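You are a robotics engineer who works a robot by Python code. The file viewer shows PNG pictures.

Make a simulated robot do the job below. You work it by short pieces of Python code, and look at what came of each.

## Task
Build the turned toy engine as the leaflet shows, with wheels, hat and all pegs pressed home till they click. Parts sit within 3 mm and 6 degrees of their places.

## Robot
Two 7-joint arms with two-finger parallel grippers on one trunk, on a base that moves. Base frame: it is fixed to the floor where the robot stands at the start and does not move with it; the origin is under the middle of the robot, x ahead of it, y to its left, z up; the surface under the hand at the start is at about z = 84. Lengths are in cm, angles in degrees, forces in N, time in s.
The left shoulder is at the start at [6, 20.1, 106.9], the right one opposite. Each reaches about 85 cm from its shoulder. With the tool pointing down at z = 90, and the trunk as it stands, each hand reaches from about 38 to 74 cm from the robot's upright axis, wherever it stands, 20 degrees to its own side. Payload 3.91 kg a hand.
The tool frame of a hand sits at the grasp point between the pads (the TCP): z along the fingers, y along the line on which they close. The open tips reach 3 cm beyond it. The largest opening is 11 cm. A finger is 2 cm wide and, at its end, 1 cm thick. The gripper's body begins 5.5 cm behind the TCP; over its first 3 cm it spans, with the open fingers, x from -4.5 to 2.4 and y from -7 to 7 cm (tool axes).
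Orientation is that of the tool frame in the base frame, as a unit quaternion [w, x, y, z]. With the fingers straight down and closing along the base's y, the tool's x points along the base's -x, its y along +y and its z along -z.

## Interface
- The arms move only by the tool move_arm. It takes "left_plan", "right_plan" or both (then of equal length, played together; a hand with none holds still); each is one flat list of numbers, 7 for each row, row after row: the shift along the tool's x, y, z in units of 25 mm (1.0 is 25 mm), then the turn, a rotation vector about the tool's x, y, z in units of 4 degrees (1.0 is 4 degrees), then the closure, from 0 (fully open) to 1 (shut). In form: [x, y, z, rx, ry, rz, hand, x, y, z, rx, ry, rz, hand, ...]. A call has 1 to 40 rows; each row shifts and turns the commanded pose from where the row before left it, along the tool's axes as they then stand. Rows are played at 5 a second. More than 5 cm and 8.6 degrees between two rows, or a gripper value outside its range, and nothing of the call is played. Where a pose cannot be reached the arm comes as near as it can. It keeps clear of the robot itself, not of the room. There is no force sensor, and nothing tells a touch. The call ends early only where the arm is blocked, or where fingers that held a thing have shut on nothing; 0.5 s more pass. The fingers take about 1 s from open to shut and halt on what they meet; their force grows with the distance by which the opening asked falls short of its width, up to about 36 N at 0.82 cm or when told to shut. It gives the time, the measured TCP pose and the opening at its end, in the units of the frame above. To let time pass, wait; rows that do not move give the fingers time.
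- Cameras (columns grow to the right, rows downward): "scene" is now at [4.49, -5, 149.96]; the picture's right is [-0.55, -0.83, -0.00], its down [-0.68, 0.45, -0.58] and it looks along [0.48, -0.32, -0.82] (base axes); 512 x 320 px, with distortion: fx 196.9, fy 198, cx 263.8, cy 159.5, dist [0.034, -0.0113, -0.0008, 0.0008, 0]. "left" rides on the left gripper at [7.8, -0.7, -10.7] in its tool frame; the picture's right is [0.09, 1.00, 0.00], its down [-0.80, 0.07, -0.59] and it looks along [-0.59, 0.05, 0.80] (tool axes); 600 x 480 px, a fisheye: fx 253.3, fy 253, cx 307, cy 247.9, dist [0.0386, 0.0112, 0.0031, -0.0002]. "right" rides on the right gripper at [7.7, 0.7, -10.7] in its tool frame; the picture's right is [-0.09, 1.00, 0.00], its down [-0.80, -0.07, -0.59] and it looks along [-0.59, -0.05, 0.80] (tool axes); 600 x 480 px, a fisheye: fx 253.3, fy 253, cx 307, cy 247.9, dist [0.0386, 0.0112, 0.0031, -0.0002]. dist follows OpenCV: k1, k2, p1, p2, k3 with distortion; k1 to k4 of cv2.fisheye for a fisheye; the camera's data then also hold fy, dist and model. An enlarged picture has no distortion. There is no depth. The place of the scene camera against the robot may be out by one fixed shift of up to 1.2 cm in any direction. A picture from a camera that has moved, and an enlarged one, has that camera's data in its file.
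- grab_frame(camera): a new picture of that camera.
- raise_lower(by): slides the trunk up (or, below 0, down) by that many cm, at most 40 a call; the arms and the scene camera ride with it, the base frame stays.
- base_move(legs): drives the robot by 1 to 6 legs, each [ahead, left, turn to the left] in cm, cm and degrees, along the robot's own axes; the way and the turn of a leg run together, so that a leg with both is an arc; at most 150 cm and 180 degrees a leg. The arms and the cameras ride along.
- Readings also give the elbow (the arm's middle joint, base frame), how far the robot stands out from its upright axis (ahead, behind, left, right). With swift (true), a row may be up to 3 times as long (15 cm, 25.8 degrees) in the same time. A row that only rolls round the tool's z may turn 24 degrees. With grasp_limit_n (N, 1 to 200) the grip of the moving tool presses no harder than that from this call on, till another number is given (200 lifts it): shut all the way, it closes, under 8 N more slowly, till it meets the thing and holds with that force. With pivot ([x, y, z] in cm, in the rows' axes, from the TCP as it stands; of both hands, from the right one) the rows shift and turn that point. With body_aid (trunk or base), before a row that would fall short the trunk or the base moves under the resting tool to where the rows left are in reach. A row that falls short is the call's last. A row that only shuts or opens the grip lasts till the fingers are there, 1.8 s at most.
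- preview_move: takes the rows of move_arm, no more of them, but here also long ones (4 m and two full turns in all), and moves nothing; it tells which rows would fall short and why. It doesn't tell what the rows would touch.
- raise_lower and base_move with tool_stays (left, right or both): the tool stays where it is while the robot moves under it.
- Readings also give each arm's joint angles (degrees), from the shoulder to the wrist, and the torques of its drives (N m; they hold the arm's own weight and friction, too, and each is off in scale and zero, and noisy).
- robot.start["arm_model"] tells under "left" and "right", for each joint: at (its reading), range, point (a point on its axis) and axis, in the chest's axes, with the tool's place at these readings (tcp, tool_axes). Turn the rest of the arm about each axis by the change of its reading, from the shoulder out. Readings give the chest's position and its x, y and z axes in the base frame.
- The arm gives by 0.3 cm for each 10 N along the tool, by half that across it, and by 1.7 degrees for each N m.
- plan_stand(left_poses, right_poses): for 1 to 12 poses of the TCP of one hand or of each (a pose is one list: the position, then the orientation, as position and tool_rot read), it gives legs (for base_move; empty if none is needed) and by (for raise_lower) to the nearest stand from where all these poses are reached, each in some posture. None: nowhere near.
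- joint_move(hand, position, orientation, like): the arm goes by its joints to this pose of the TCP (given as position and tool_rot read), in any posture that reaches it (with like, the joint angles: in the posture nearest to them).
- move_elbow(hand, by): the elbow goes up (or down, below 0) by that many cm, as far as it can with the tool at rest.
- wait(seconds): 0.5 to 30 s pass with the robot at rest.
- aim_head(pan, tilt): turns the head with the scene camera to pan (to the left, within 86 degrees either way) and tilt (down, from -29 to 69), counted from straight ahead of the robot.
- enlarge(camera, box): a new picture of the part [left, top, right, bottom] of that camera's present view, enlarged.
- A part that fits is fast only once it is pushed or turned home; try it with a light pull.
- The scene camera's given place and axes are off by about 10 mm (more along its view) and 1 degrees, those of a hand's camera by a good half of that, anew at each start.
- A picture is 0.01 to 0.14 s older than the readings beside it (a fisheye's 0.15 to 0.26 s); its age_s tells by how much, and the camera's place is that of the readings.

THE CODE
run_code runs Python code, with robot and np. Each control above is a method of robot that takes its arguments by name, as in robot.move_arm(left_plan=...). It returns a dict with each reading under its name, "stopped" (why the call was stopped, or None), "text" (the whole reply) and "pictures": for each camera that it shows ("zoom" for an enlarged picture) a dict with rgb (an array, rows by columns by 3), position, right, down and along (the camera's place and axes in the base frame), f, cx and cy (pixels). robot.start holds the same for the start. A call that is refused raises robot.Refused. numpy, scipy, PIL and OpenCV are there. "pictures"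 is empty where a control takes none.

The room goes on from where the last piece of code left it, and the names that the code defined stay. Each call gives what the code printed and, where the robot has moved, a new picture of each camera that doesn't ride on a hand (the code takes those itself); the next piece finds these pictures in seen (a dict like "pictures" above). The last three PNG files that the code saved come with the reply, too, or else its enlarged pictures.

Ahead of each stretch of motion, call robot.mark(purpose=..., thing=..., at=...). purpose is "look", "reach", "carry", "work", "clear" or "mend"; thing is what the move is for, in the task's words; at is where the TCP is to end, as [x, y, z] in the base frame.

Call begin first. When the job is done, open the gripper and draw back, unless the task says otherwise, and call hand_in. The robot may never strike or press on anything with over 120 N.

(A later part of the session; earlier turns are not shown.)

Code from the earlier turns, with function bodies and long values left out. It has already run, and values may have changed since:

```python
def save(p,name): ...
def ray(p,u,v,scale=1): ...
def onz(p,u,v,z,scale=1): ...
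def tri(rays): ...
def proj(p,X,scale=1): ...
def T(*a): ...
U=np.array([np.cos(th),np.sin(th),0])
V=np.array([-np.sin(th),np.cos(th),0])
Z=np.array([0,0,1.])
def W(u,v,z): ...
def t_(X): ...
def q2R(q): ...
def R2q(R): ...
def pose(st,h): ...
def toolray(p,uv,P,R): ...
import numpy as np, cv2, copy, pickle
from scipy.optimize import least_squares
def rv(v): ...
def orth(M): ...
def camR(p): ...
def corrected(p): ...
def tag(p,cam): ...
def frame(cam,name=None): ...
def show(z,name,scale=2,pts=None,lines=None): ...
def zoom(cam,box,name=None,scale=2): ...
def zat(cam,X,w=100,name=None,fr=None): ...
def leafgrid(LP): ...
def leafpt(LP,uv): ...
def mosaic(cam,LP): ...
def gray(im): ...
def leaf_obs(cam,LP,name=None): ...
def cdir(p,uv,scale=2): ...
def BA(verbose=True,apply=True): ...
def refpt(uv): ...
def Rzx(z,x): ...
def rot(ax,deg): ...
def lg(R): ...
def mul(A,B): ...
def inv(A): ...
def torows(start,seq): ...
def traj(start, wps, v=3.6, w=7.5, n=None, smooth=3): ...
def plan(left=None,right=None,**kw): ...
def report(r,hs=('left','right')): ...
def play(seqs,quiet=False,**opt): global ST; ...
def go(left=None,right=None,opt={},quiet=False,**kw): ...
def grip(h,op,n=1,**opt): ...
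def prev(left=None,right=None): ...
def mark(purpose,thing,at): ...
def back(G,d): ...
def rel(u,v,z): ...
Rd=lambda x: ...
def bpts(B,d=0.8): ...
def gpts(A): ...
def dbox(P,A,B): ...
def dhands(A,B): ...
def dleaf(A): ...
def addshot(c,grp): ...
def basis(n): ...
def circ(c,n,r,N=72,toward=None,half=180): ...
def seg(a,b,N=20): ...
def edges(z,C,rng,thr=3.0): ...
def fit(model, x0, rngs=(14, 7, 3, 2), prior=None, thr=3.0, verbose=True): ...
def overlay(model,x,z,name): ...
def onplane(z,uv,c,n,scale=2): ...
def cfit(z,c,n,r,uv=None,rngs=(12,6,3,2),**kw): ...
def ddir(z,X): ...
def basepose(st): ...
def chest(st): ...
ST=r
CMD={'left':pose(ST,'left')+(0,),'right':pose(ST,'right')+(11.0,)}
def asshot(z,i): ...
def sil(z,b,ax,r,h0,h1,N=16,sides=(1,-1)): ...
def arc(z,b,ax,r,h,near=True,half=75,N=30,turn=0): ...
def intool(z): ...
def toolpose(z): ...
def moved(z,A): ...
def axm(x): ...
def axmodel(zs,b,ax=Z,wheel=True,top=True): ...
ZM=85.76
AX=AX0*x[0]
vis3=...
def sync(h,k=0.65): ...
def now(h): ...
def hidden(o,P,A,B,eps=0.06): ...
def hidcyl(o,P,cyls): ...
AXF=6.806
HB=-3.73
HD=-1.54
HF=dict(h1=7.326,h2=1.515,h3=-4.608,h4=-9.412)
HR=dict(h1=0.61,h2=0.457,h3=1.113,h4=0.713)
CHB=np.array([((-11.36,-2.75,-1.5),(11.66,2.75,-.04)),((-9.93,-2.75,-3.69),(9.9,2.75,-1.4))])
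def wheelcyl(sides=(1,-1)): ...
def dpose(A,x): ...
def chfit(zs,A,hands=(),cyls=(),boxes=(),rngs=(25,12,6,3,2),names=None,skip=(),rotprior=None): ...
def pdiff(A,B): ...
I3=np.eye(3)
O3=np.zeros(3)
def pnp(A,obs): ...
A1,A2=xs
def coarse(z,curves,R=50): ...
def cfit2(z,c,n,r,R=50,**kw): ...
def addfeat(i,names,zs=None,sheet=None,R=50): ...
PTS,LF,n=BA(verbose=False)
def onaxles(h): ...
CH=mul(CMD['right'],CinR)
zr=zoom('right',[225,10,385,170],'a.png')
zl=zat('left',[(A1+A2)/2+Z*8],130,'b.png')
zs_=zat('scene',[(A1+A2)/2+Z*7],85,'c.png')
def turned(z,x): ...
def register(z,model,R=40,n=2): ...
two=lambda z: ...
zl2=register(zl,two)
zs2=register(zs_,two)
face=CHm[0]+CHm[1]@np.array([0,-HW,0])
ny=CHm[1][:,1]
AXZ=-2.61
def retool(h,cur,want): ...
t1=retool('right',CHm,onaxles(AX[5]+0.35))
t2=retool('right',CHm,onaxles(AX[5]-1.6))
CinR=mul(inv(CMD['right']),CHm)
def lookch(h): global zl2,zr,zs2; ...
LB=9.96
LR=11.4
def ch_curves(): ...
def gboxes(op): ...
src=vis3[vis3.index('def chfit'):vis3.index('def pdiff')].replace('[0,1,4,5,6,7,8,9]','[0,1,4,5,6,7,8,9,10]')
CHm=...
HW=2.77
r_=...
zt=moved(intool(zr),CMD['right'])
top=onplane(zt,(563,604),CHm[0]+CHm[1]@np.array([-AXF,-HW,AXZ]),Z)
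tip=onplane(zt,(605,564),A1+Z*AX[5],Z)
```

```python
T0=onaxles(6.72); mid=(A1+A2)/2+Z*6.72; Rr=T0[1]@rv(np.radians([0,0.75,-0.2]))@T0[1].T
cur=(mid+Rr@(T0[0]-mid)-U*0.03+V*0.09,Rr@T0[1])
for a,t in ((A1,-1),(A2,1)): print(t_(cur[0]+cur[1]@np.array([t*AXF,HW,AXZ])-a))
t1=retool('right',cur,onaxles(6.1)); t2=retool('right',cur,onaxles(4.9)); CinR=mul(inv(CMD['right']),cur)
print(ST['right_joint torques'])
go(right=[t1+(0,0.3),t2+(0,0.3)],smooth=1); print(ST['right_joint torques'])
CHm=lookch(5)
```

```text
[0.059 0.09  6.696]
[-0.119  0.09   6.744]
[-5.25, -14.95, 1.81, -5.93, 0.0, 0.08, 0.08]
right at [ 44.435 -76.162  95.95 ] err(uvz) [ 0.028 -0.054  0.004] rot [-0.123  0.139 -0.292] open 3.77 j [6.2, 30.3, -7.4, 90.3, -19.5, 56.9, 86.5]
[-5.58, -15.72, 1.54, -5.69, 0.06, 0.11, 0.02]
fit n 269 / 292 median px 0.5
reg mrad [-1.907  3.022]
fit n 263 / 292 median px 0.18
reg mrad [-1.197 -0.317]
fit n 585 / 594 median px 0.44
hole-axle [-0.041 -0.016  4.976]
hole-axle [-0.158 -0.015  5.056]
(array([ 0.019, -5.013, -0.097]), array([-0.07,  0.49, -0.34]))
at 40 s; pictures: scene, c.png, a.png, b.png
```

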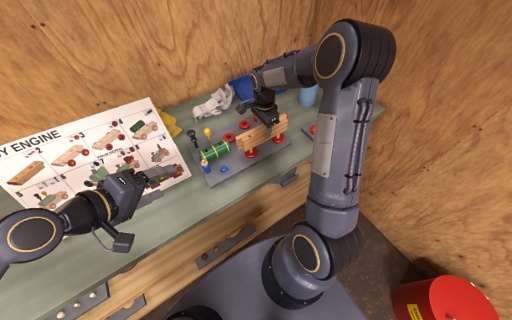

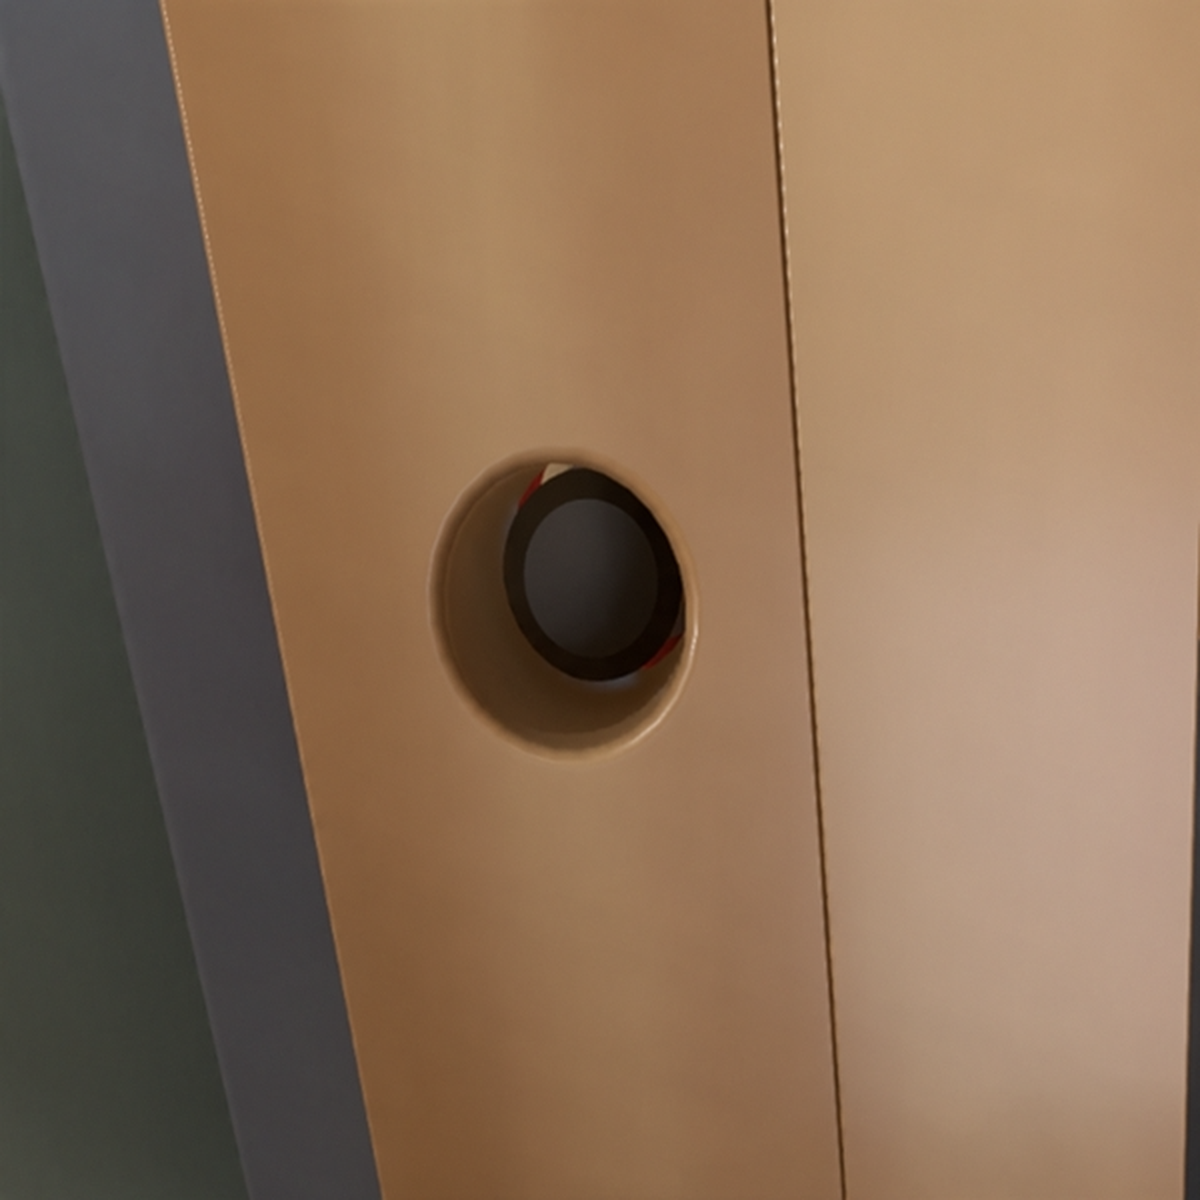

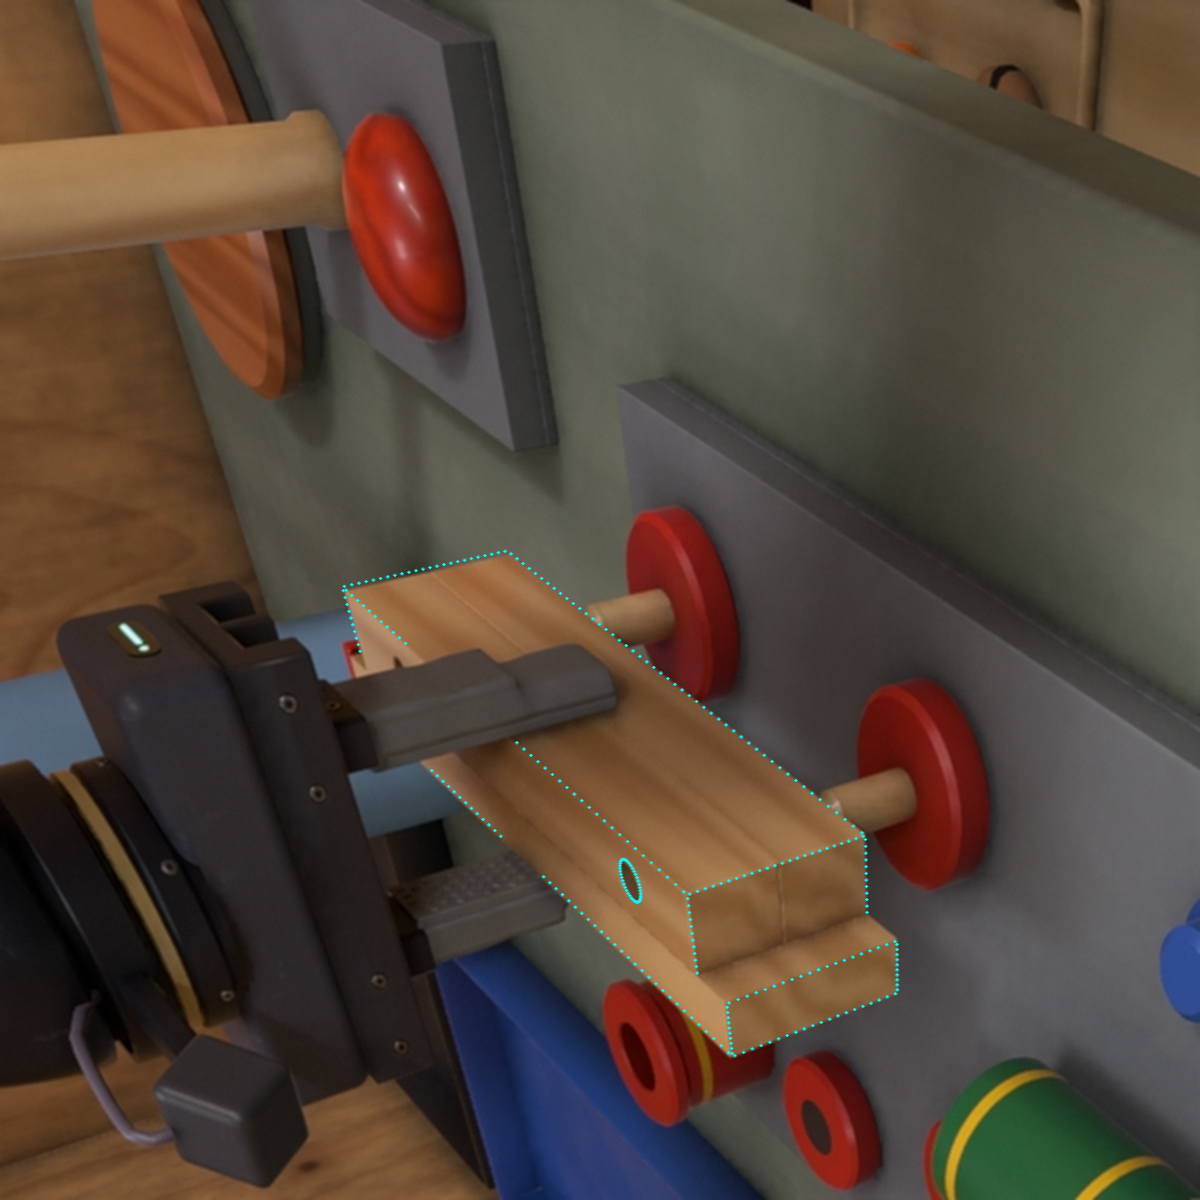

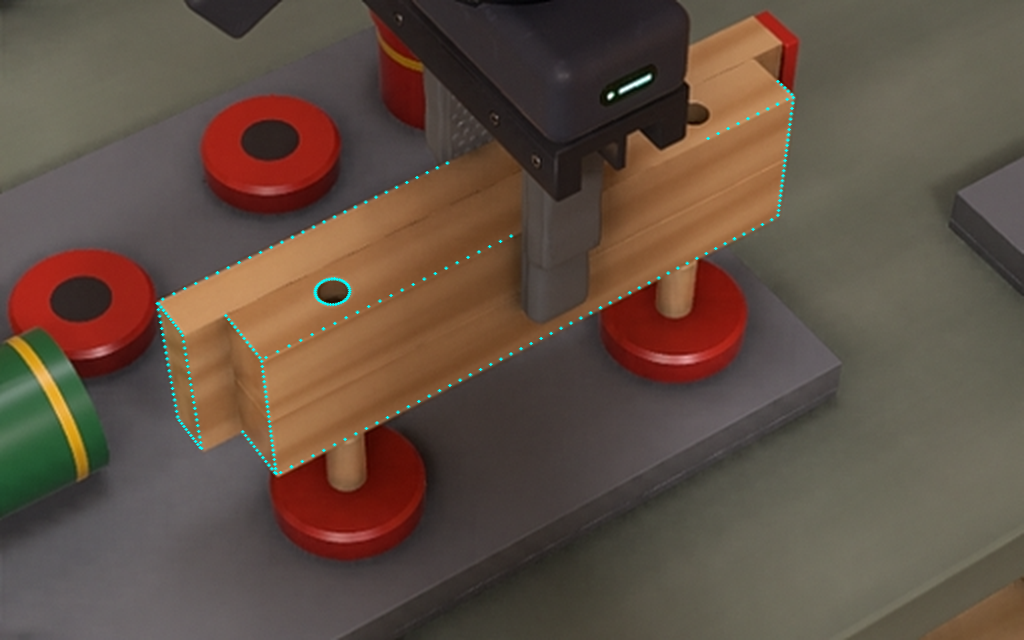

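```python
p,R,_=CMD['right']
go(right=[(p-Z*3.62+U*0.03,R,0,0.5)],smooth=1); print(ST['right_joint torques'])
zr=zoom('right',[230,30,360,160],'c.png'); zl=zat('left',[(A1+A2)/2+Z*4],130,'a.png'); zs_=zat('scene',[(A1+A2)/2+Z*4],85,'b.png')
```

```text
right at [ 44.406 -76.087  92.38 ] err(uvz) [-0.031  0.021  0.054] rot [ 0.129  0.091 -0.292] open 3.77 j [7.4, 33.7, -8.0, 91.7, -19.5, 51.6, 86.5]
[-5.71, -13.95, 1.37, -3.66, -0.02, 0.18, 0.12]
at 42 s; pictures: scene, c.png, a.png, b.png
```

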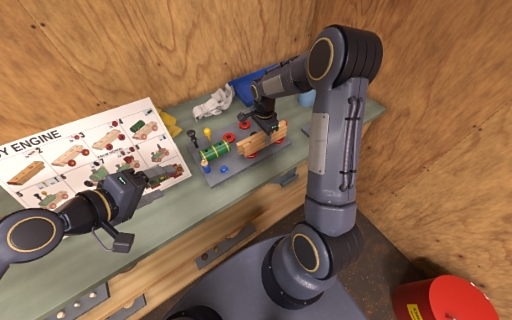

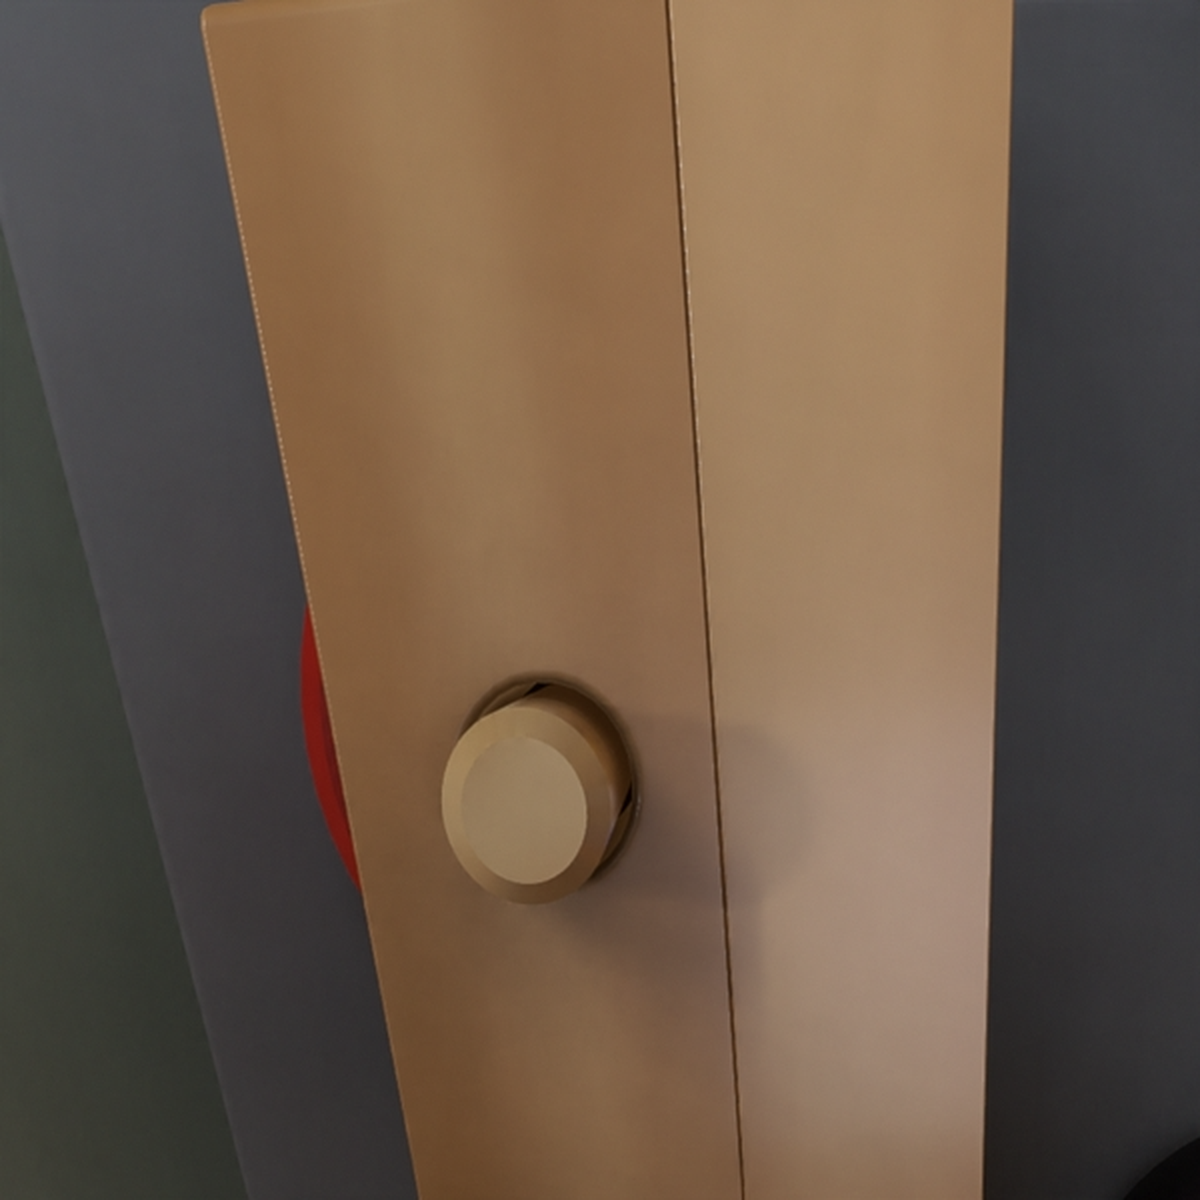

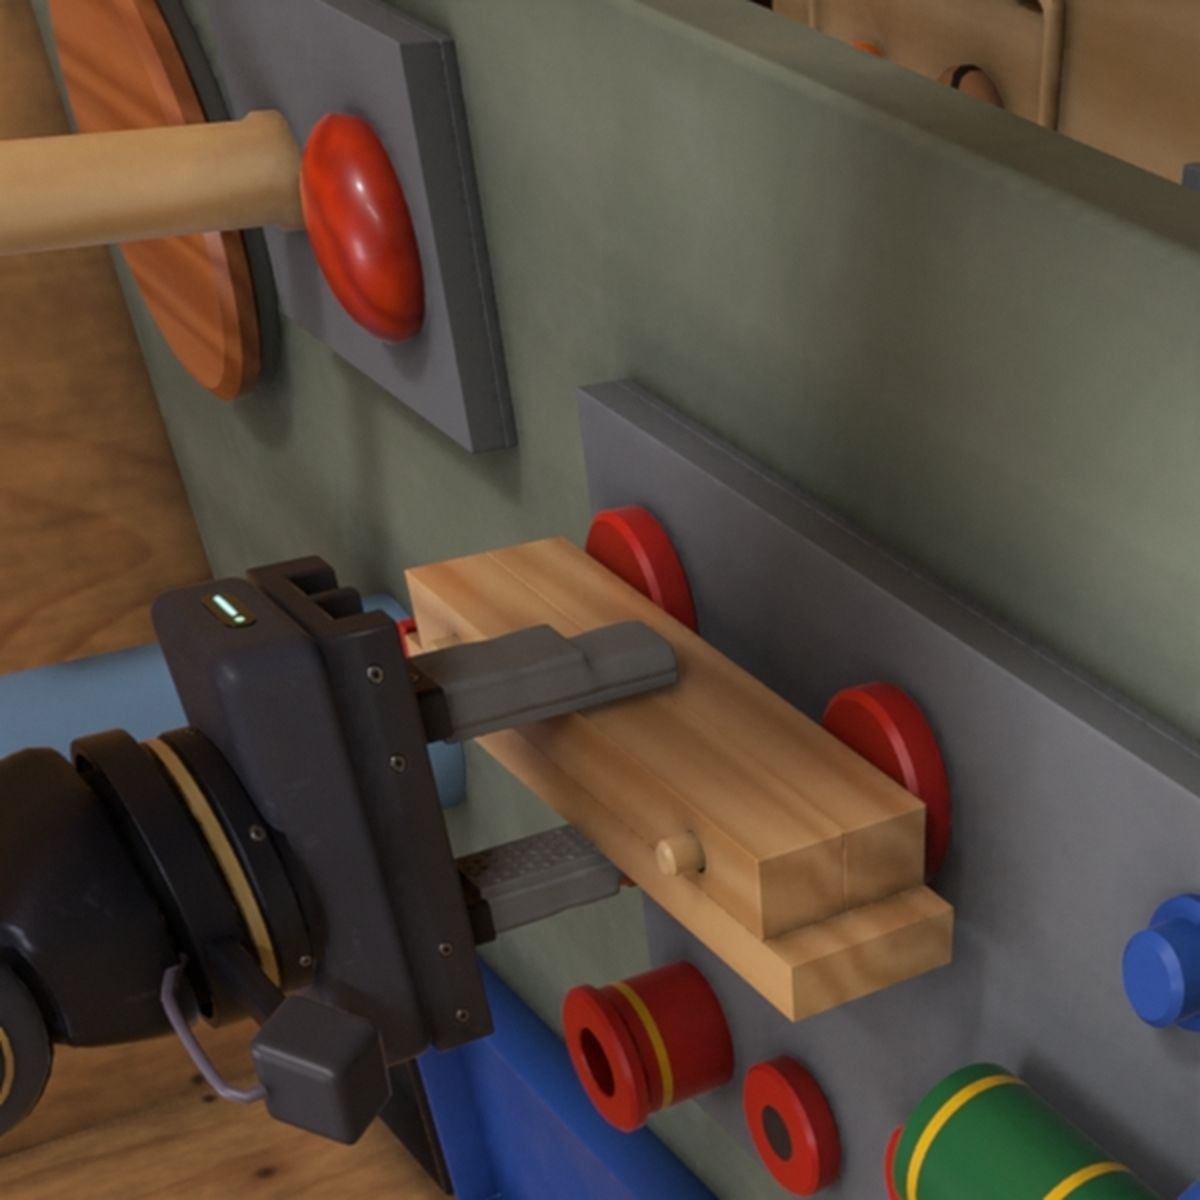

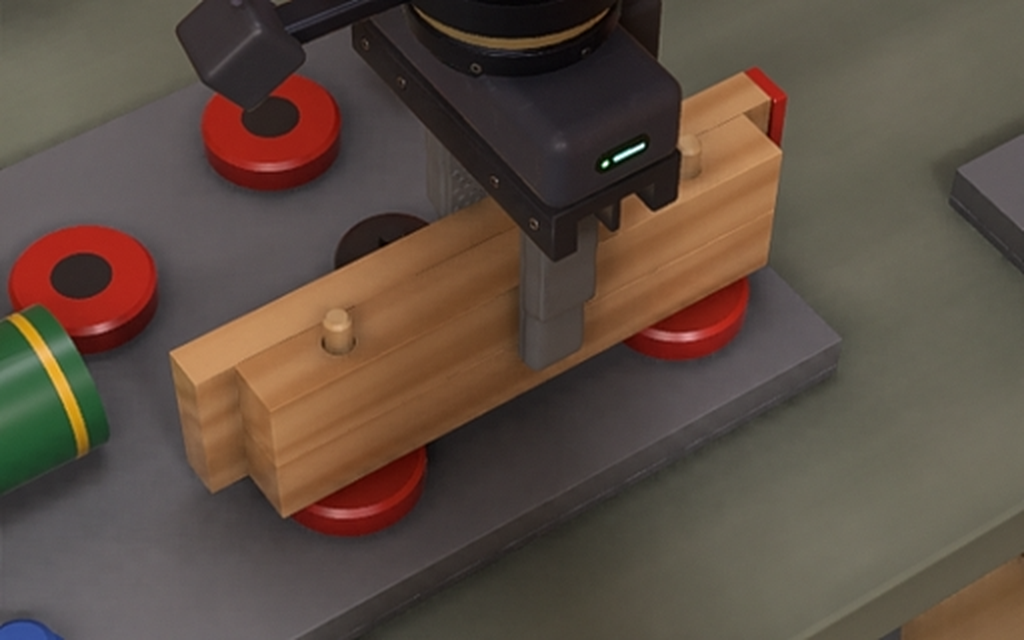

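```python
def jac(st,h):
    m=robot.start['arm_model'][h]; q=np.array(st[h+'_joint angles'])-m['at']; T=(O3,I3); ax=[]
    for i in range(7):
        p=T[0]+T[1]@np.array(m['point'][i]); a=T[1]@np.array(m['axis'][i]); ax.append((p,a)); R=rot(a,q[i]); T=mul((p-R@p,R),T)
    tcp=T[0]+T[1]@np.array(m['tcp']); C=chest(st)
    return C[1]@np.array([np.cross(a,tcp-p)/100 for p,a in ax]).T,[C[0]+C[1]@p for p,a in ax]+[C[0]+C[1]@tcp]
def force(st0,h='right'):
    J,_=jac(ST,h); d=np.array(ST[h+'_joint torques'])-st0[h+'_joint torques']; w=np.array([1,1,1.5,2,6,6,6.])
    return t_(-np.linalg.lstsq(J.T*w[:,None],d*w,rcond=None)[0]).round(1)
def wheelmodel(zs,b,ax=Z,half=60,far=True):
    R,t,ch=AX[0],AX[1],AX[6]; m=[]
    for z in zs:
        m+=[(z,circ(b+ax*(t+HUB[1]),ax,HUB[0],40))]+arc(z,b,ax,R,ch,half=half)+(arc(z,b,ax,R,t-ch,False,half=35) if far else [])
    return m
HUB=[1.07,0.03]
def locate(z,model,b,R=50,fixz=False,name=None):
    s=coarse(z,[C for _,C in model([z],b)],R); P=np.concatenate([C for _,C in model([z],b)]).mean(0); b=b+onplane(z,proj(z,P)[0]+s,P,Z,1)-P
    mm=(lambda x:model([z],np.r_[x,b[2]])) if fixz else (lambda x:model([z],x))
    x=fit(mm,b[:2] if fixz else b,(8,4,2))
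    if name: overlay(mm,x,z,name)
    return np.r_[x,b[2]] if fixz else x
def hz(h,X,w=110,name=None): return moved(intool(zat(h,X,w,name)),CMD[h])
Rv=Rd(V); Rmv=Rd(-V)
wA=PTS['wA'].copy(); wA[2]=ZM; wB=PTS['wB'].copy(); wB[2]=ZM
p,R,_=CMD['right']
mark('clear','chassis',p+Z*6); grip('right',5.6); sync('right'); p,R,_=CMD['right']
mark('reach','wheel',wA+Z*3.35)
sq=plan(right=[(p+Z*7.5,R,6,2.5),(wA+Z*12-V*1.5,Rv,6.8),(wA+Z*6.5,Rv,6.8,2.5)]); CH=onaxles(AX[1])
print([round(dbox(gpts(a),CH,CHB),1) for a in sq['right']]); assert min(dbox(gpts(a),CH,CHB) for a in sq['right'])>0.7
play(sq); sync('right')
z=hz('right',[wA+Z],130); b=locate(z,wheelmodel,wA,name='a.png'); print(t_(b),t_(wA))
def m(x):
    HUB[:]=x[3:5]; return wheelmodel([z],x[:3])
x=fit(m,np.r_[b,HUB],(4,2)); m(x); print(t_(x[:3]),HUB); b=x[:3]
zs_=zat('scene',[(A1+A2)/2+Z*6],70,'b.png')
```

```text
right at [ 44.455 -76.158  92.3  ] err(uvz) [ 0.017 -0.05  -0.026] rot [0.129 0.092 0.12 ] open 5.61 j [7.5, 33.7, -7.9, 92.0, -19.6, 51.4, 86.0]
[np.float64(0.9), np.float64(1.0), np.float64(1.1), np.float64(2.3), np.float64(3.2), np.float64(3.5), np.float64(3.0), np.float64(3.2), np.float64(4.0), np.float64(4.7), np.float64(4.3), np.float64(4.3), np.float64(4.3)]
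right at [ 55.397 -65.318  92.25 ] err(uvz) [-0.033 -0.051 -0.01 ] rot [ 0.11  -0.231 -0.29 ] open 6.83 j [-3.6, 51.3, -6.8, 67.2, -16.5, 62.3, 97.2]
fit n 100 / 100 median px 0.25
[ 55.344 -65.175  85.511] [ 55.431 -65.268  85.76 ]
fit n 100 / 100 median px 0.07
[ 55.343 -65.178  85.502] [np.float64(1.088058026608041), np.float64(0.015728443577549017)]
at 47 s; pictures: scene, a.png, b.png
```

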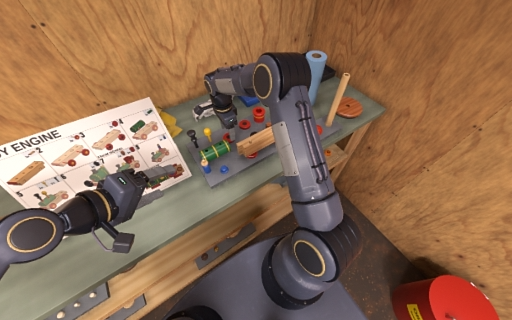

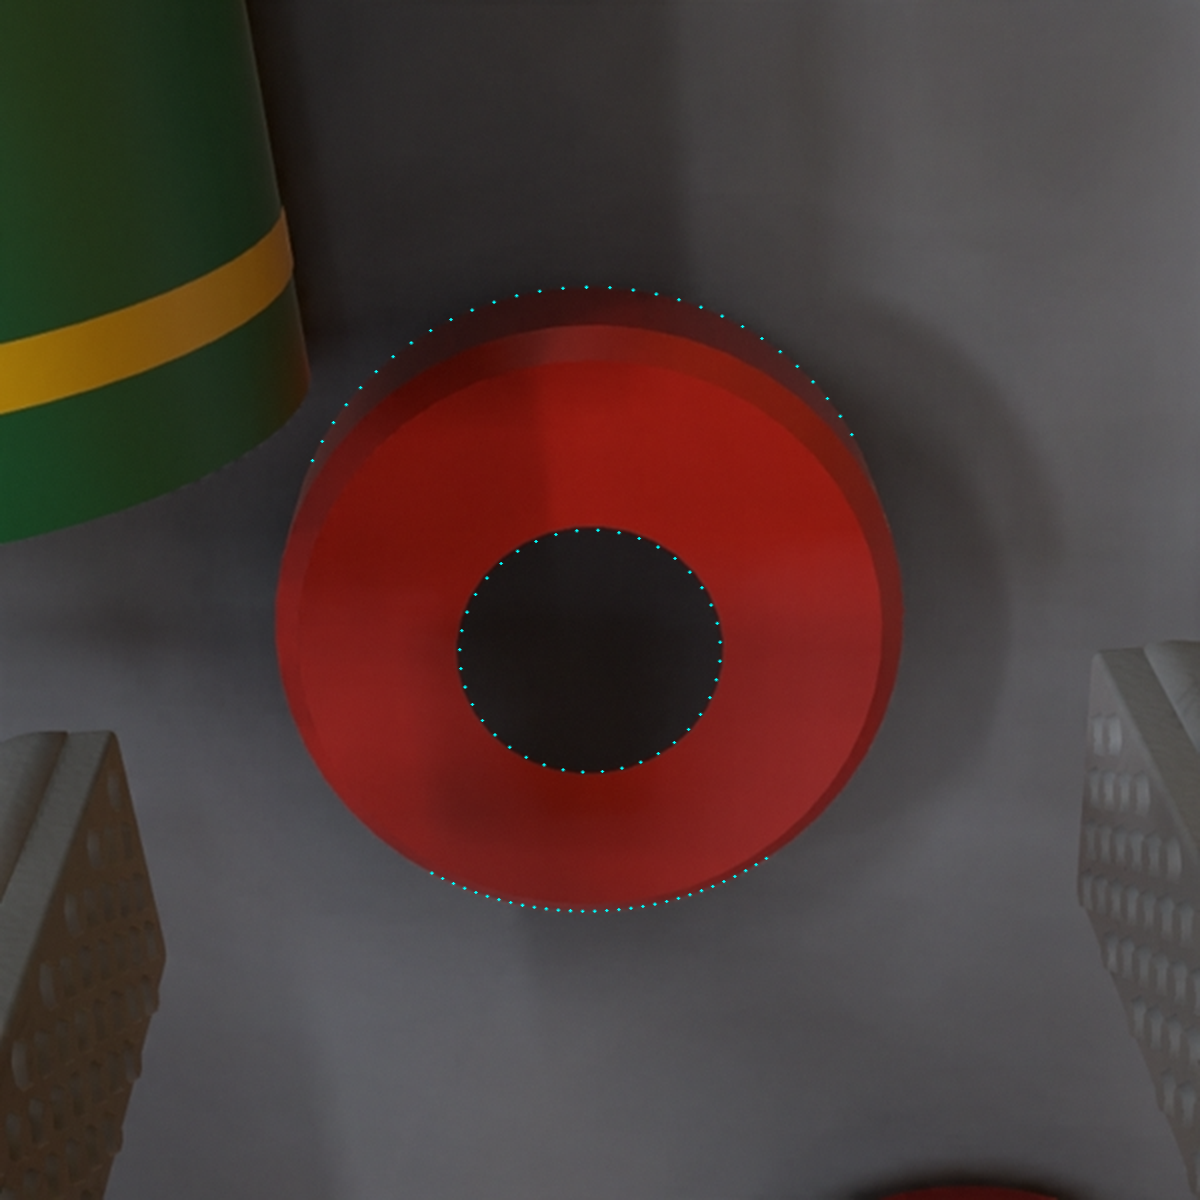

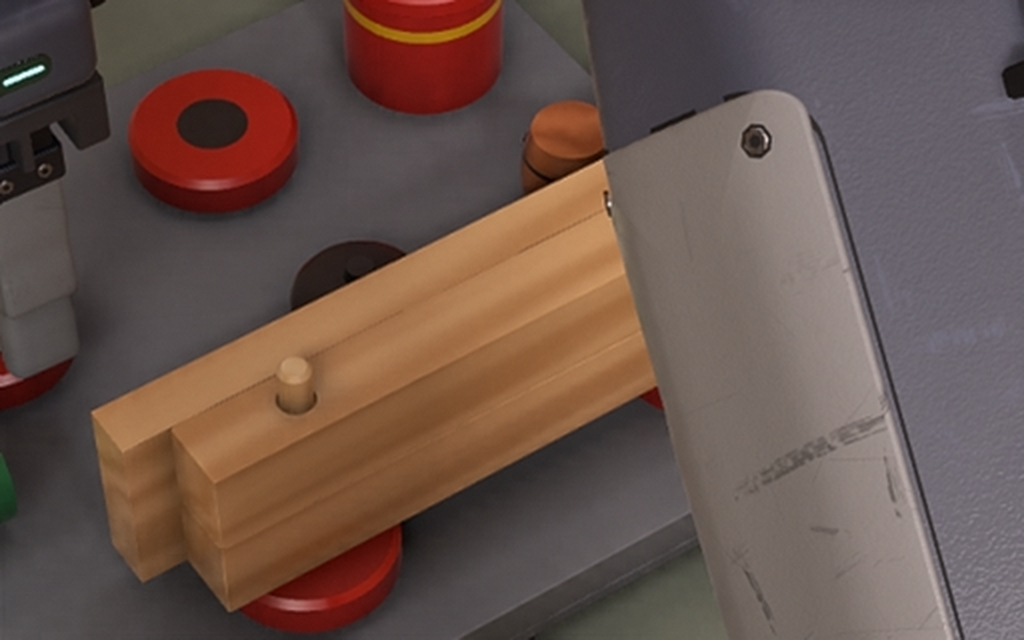

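```python
b2=onplane(z,proj(z,b+Z*1.4)[0],np.r_[b[:2],85.62+1.4],Z,1)-Z*1.4; print(t_(b2))
g=b2+Z*3.35
go(right=[(g,Rv,6.3,2)],smooth=2); grip('right',0); sync('right'); assert 4.7<ST['right_opening']<5.4
zt=intool(zoom('right',[230,140,380,290])); wm=lambda zs,b:wheelmodel(zs,b,-Z,50,True)
bt=locate(zt,lambda zs,b:wm(zs,b),np.array([0,0,3.4])); print('wheel in tool',bt)
tip=A1+Z*AX[5]; p,R,_=CMD['right']; tg=tip+Z*1.1-Rv@bt
mark('carry','wheel',tg-Z*2.1)
go(right=[(np.r_[p[:2],tg[2]+1.5],Rv,0,3),(tg+Z*1.5,Rv,0,3),(tg,Rv,0,1.5)],smooth=2); sync('right')
zt=intool(zoom('right',[230,140,380,290])); bt2=locate(zt,wm,bt); print('wheel in tool',bt2)
zr=moved(intool(zoom('right',[205,80,405,280],'c.png')),CMD['right']); zl=zat('left',[tip],90,'a.png'); zs_=zat('scene',[tip-V*3-Z*2],70,'b.png')
```

```text
[ 55.345 -65.124  85.62 ]
right at [ 55.371 -65.047  89.05 ] err(uvz) [0.026 0.077 0.08 ] rot [0.051 0.251 0.353] open 6.31 j [-2.3, 54.2, -5.9, 68.1, -17.8, 58.7, 97.8]
right at [ 55.395 -65.02   89.09 ] err(uvz) [0.05  0.104 0.12 ] rot [-0.322 -0.039  0.192] open 5.07 j [-2.6, 54.2, -6.1, 68.2, -17.9, 58.6, 98.0]
fit n 100 / 100 median px 0.4
wheel in tool [-0.296  0.     3.244]
right at [ 43.632 -68.932  98.2  ] err(uvz) [ 0.022 -0.109 -0.112] rot [-0.251  0.051  0.192] open 5.07 j [-3.5, 28.1, -7.0, 94.4, -20.0, 58.3, 97.6]
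fit n 100 / 100 median px 0.42
wheel in tool [-0.289 -0.001  3.225]
at 52 s; pictures: scene, c.png, a.png, b.png
```

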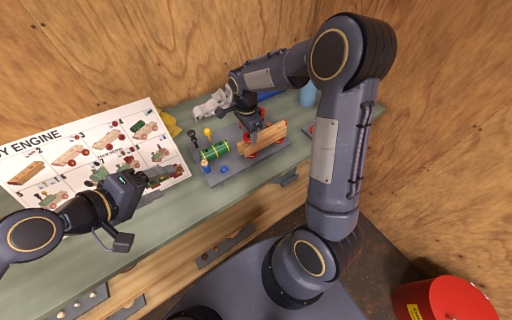

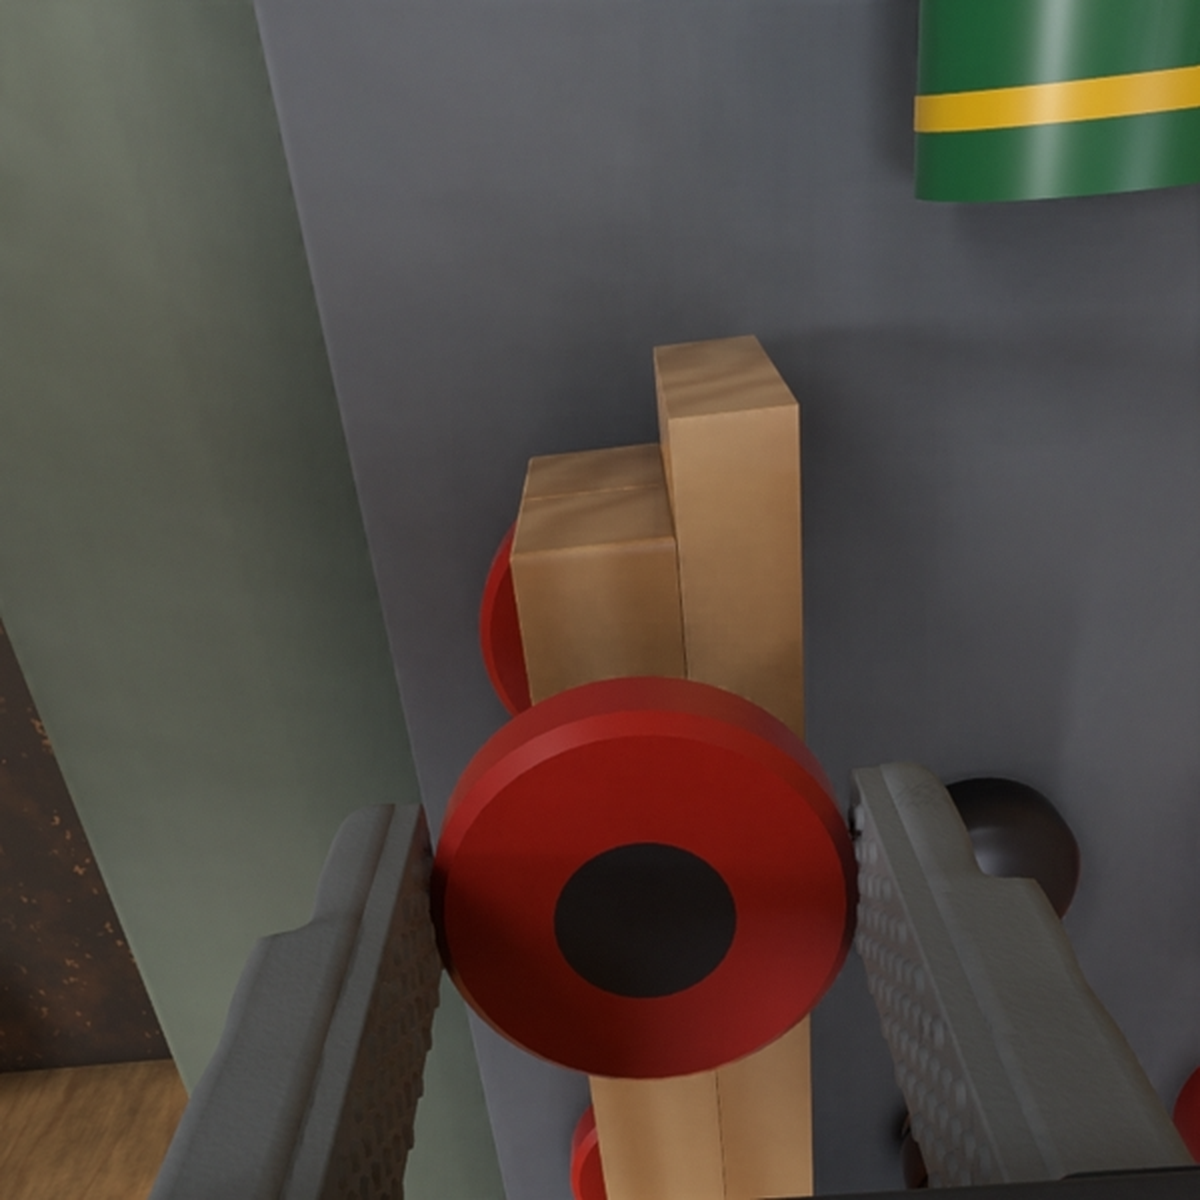

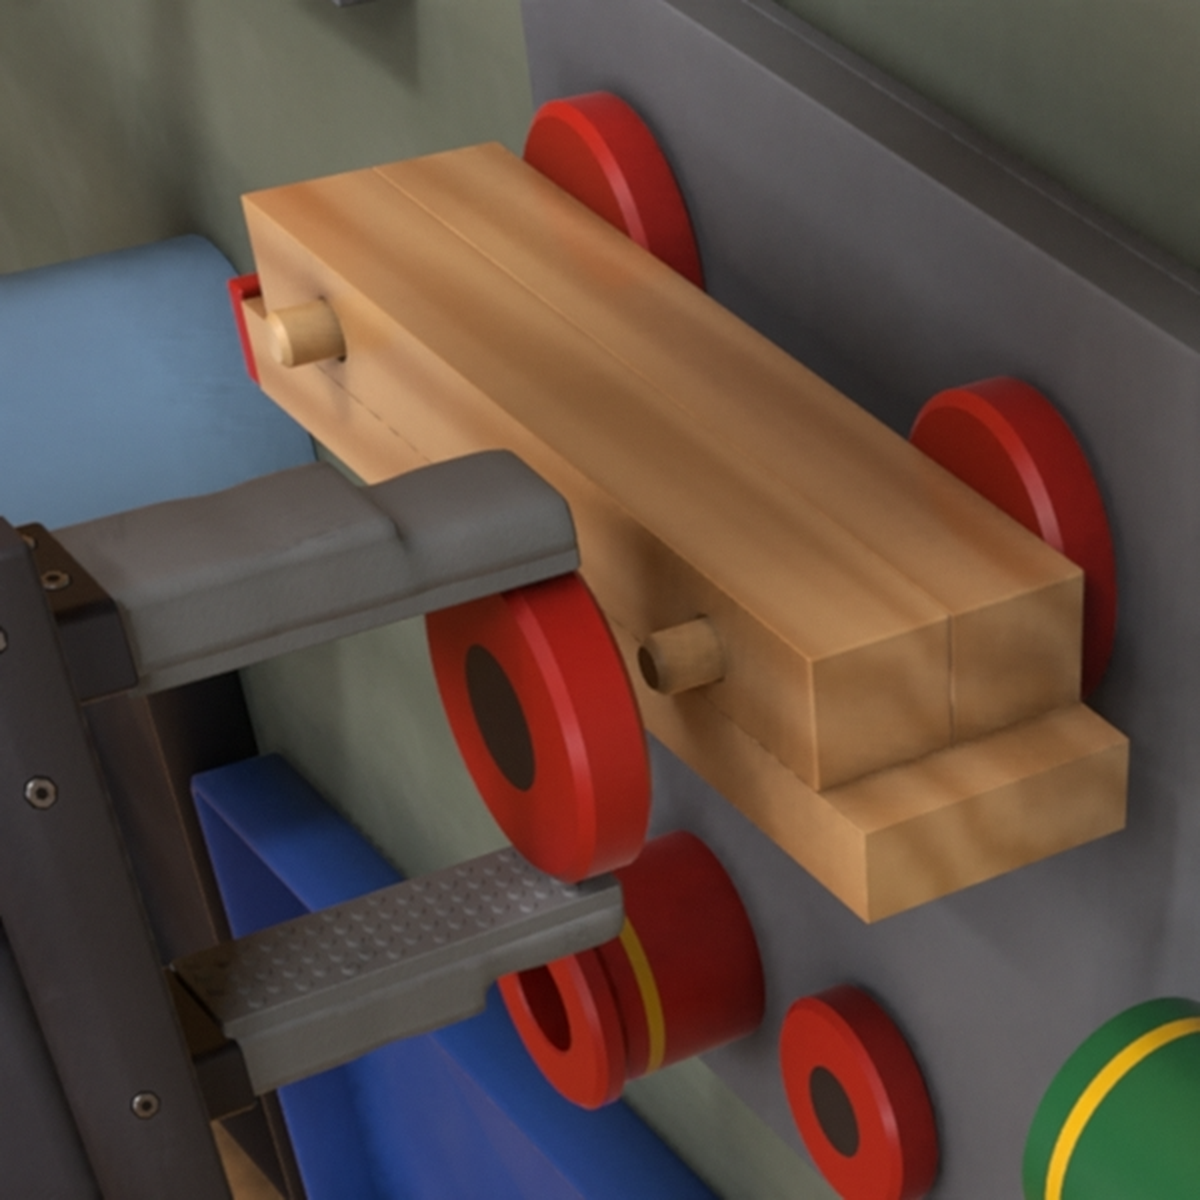

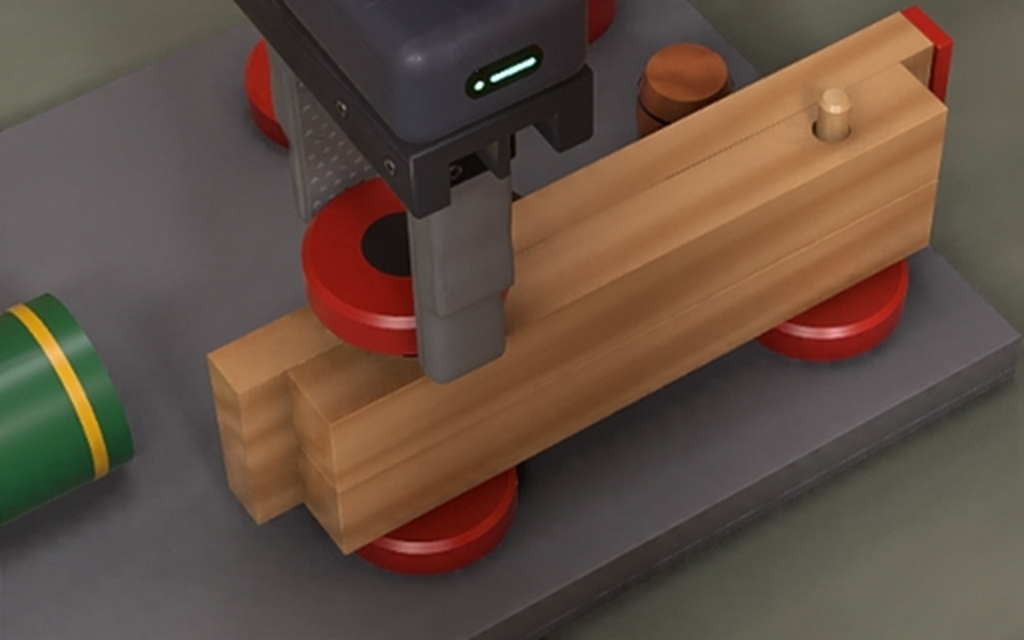

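```python
vis5=r'''
def visible(z,Pw,A=None,hands=(),cyls=(),boxes=(),wcyls=(),minlen=4):
    h=np.zeros(len(Pw),bool)
    if A is not None:
        o=(z['position']-A[0])@A[1]; P=(Pw-A[0])@A[1]; h|=hidden(o,P,(O3,I3),list(CHB)+list(boxes))
        if len(cyls): h|=hidcyl(o,P,cyls)
    if len(wcyls): h|=hidcyl(z['position'],Pw,wcyls)
    for G in hands: h|=hidden(z['position'],Pw,G,gboxes(G[2])[[0,1,4,5,6,7,8,9,10] if np.linalg.norm(G[0]+G[1]@[7.7,0,-10.7]-z['position'])<3 else slice(None)]+np.array([[-.12]*3,[.12]*3]))
    uv=proj(z,Pw); H,Wd=z['rgb'].shape[:2]; h|=(uv[:,0]<3)|(uv[:,0]>Wd-4)|(uv[:,1]<3)|(uv[:,1]>H-4)|((Pw-z['position'])@z['along']<1)
    idx=np.where(~h)[0]; return [p for p in np.split(idx,np.where(np.diff(idx)>1)[0]+1) if len(p)>=minlen]
def chcur(z,A,skip=(),**kw):
    o=(z['position']-A[0])@A[1]; cur=[]
    for k,(P,ns) in ch_curves().items():
        d=o-P.mean(0); d/=np.linalg.norm(d)
        if k in skip or max(n@d for n in ns)<0.12: continue
        cur+=[P[i] for i in visible(z,P@A[1].T+A[0],A,**kw)]
    return cur
def masked(model,x0,**kw):
    idx=[visible(z,C,**kw) for z,C in model(np.array(x0,float))]
    return lambda x:[(z,C[i]) for (z,C),ii in zip(model(x),idx) for i in ii]
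def regch(z,A,n=3,R=40,**kw):
    cur=[P@A[1].T+A[0] for P in chcur(z,A,**kw)]; return register(z,lambda z:[(z,C) for C in cur],R,n)
def tilt(ax,a,b):
    e1,e2=(U,V) if abs(ax[2])>0.7 else (np.cross(Z,ax),Z); d=ax+np.radians(a)*e1+np.radians(b)*e2; return d/np.linalg.norm(d)
'''
exec(vis5)
CH=onaxles(AX[1]); wb=CMD['right'][0]+CMD['right'][1]@bt2
kw=dict(hands=[now('right')],wcyls=[(wb,Z,2.8,-.1,1.6),(A1,Z,.6,7,8.4),(A2,Z,.6,7,8.4)],skip=('axFR','axBR'))
ZS=[regch(z,CH,n=2,**kw) for z in (zr,zl,zs_)]
curs=[chcur(z,CH,**kw) for z in ZS]
def m(x):
    B=dpose(CH,np.r_[0,0,0,np.radians(x[:3])]); out=[]
    for i,(z,cur) in enumerate(zip(ZS,curs)):
        zz=turned(z,x[6+2*i:8+2*i]); out+=[(zz,(P*x[3:6])@B[1].T+B[0]) for P in cur]
    return out
x=fit(m,np.r_[0,0,0,1,1,1,np.zeros(6)],(5,3,2)); print(x)
```

```text
fit n 122 / 128 median px 0.51
reg mrad [-6.803 11.806]
fit n 256 / 257 median px 0.41
reg mrad [-3.086  3.616]
fit n 278 / 279 median px 0.39
reg mrad [-0.496 -0.39 ]
fit n 654 / 664 median px 0.31
[ 0.085 -0.325  0.27   1.004  1.008  1.009  1.931 -4.053  0.571  0.078 -0.521 -0.006]
at 52 s; pictures: none, as the robot has not moved
```

```python
vis6=r'''
def cam6(z,x):
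    q=turned(z,x[3:6]); q['position']=z['position']+x[:3]; return q
def joint(ZS,refcur,partmodel,p0,pprior=None,names=None,rngs=(8,4,2),mask=None):
    # refcur[i]: fixed world curves seen in view i; partmodel(z,p,i): curves of the part
    n=len(ZS); p0=np.array(p0,float)
    for z in ZS: edges(z,seg(z['position']+z['along'],z['position']+z['along']+z['right']*.01,3),2)
    pms=[]
    for i,z in enumerate(ZS):
        pms.append([visible(z,C,**mask) if mask else [np.arange(len(C))] for _,C in partmodel(z,p0,i)])
    def m(x,only=None):
        out=[]
        for i,z in enumerate(ZS):
            zz=cam6(z,x[6*i:6*i+6]); o=[(zz,C) for C in refcur[i]]+[(zz,C[j]) for (_,C),jj in zip(partmodel(zz,x[6*n:],i),pms[i]) for j in jj]
            if only==i: return zz,[C for _,C in o]
            out+=o
        return out
    sig=np.tile([.1,.1,.1,2.5,2.5,2.5],n)
    pr=lambda x:np.r_[np.repeat(x[:6*n]/sig,12)*0.25,pprior(x[6*n:]) if pprior else []]
    x=fit(m,np.r_[np.zeros(6*n),p0],rngs,prior=pr)
    for i in range(n):
        print(' ',ZS[i]['cam'],t_(x[6*i:6*i+3]),x[6*i+3:6*i+6].round(1))
        if names and names[i]: zz,L=m(x,i); show(zz,names[i],2,lines=L)
    return x[6*n:],[cam6(z,x[6*i:6*i+6]) for i,z in enumerate(ZS)]
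def wcur(z,A,**kw): return [P@A[1].T+A[0] for P in chcur(z,A,**kw)]
'''
exec(vis6)
def wm3(z,p,i):
    ax=tilt(Z,p[3],p[4]); b=p[:3]; R,t,ch=AX[0]*p[7],AX[1],AX[6]
    m=[(z,circ(b+ax*(t+HUB[1]),ax,HUB[0]*p[7],40))]+arc(z,b,ax,R,ch,half=70)+arc(z,b,ax,R,t-ch,half=50)+(arc(z,b,ax,R,t-ch,False,half=50) if z['cam']!='left' else arc(z,b,ax,R-ch,t,False,half=45))
    if z['cam']=='left': m+=sil(z,np.r_[p[5:7],ZM],Z,AX[4],7.15,8.0)
    return m
ZS=[zr,zl,zs_]
p,ZZ=joint(ZS,[wcur(z,CH,**kw) for z in ZS],wm3,np.r_[wb,0,0,A1[:2],1],pprior=lambda p:(p[5:7]-A1[:2])/0.05*0.5,names=['c.png','a.png','b.png'],rngs=(12,8,4,2),mask=dict(hands=[now('right')]))
print('wheel-A1',t_(p[:3]-A1),'tilt',p[3:5],'tip-A1',t_(np.r_[p[5:7],ZM]-A1),'scale',p[7])
```

```text
fit n 950 / 981 median px 0.25
  right [ 0.125 -0.177  0.074] [1.3 2.3 5.2]
  left [ 0.269  0.064 -0.238] [ 1.  -0.5 -1.8]
  scene [ 0.123 -0.089 -0.182] [-0.7 -0.6 -1. ]
wheel-A1 [ 0.216 -0.138  9.496] tilt [-0.249 -0.038] tip-A1 [0.044 0.023 0.   ] scale 0.9911913499285852
at 52 s; pictures: c.png, a.png, b.png
```

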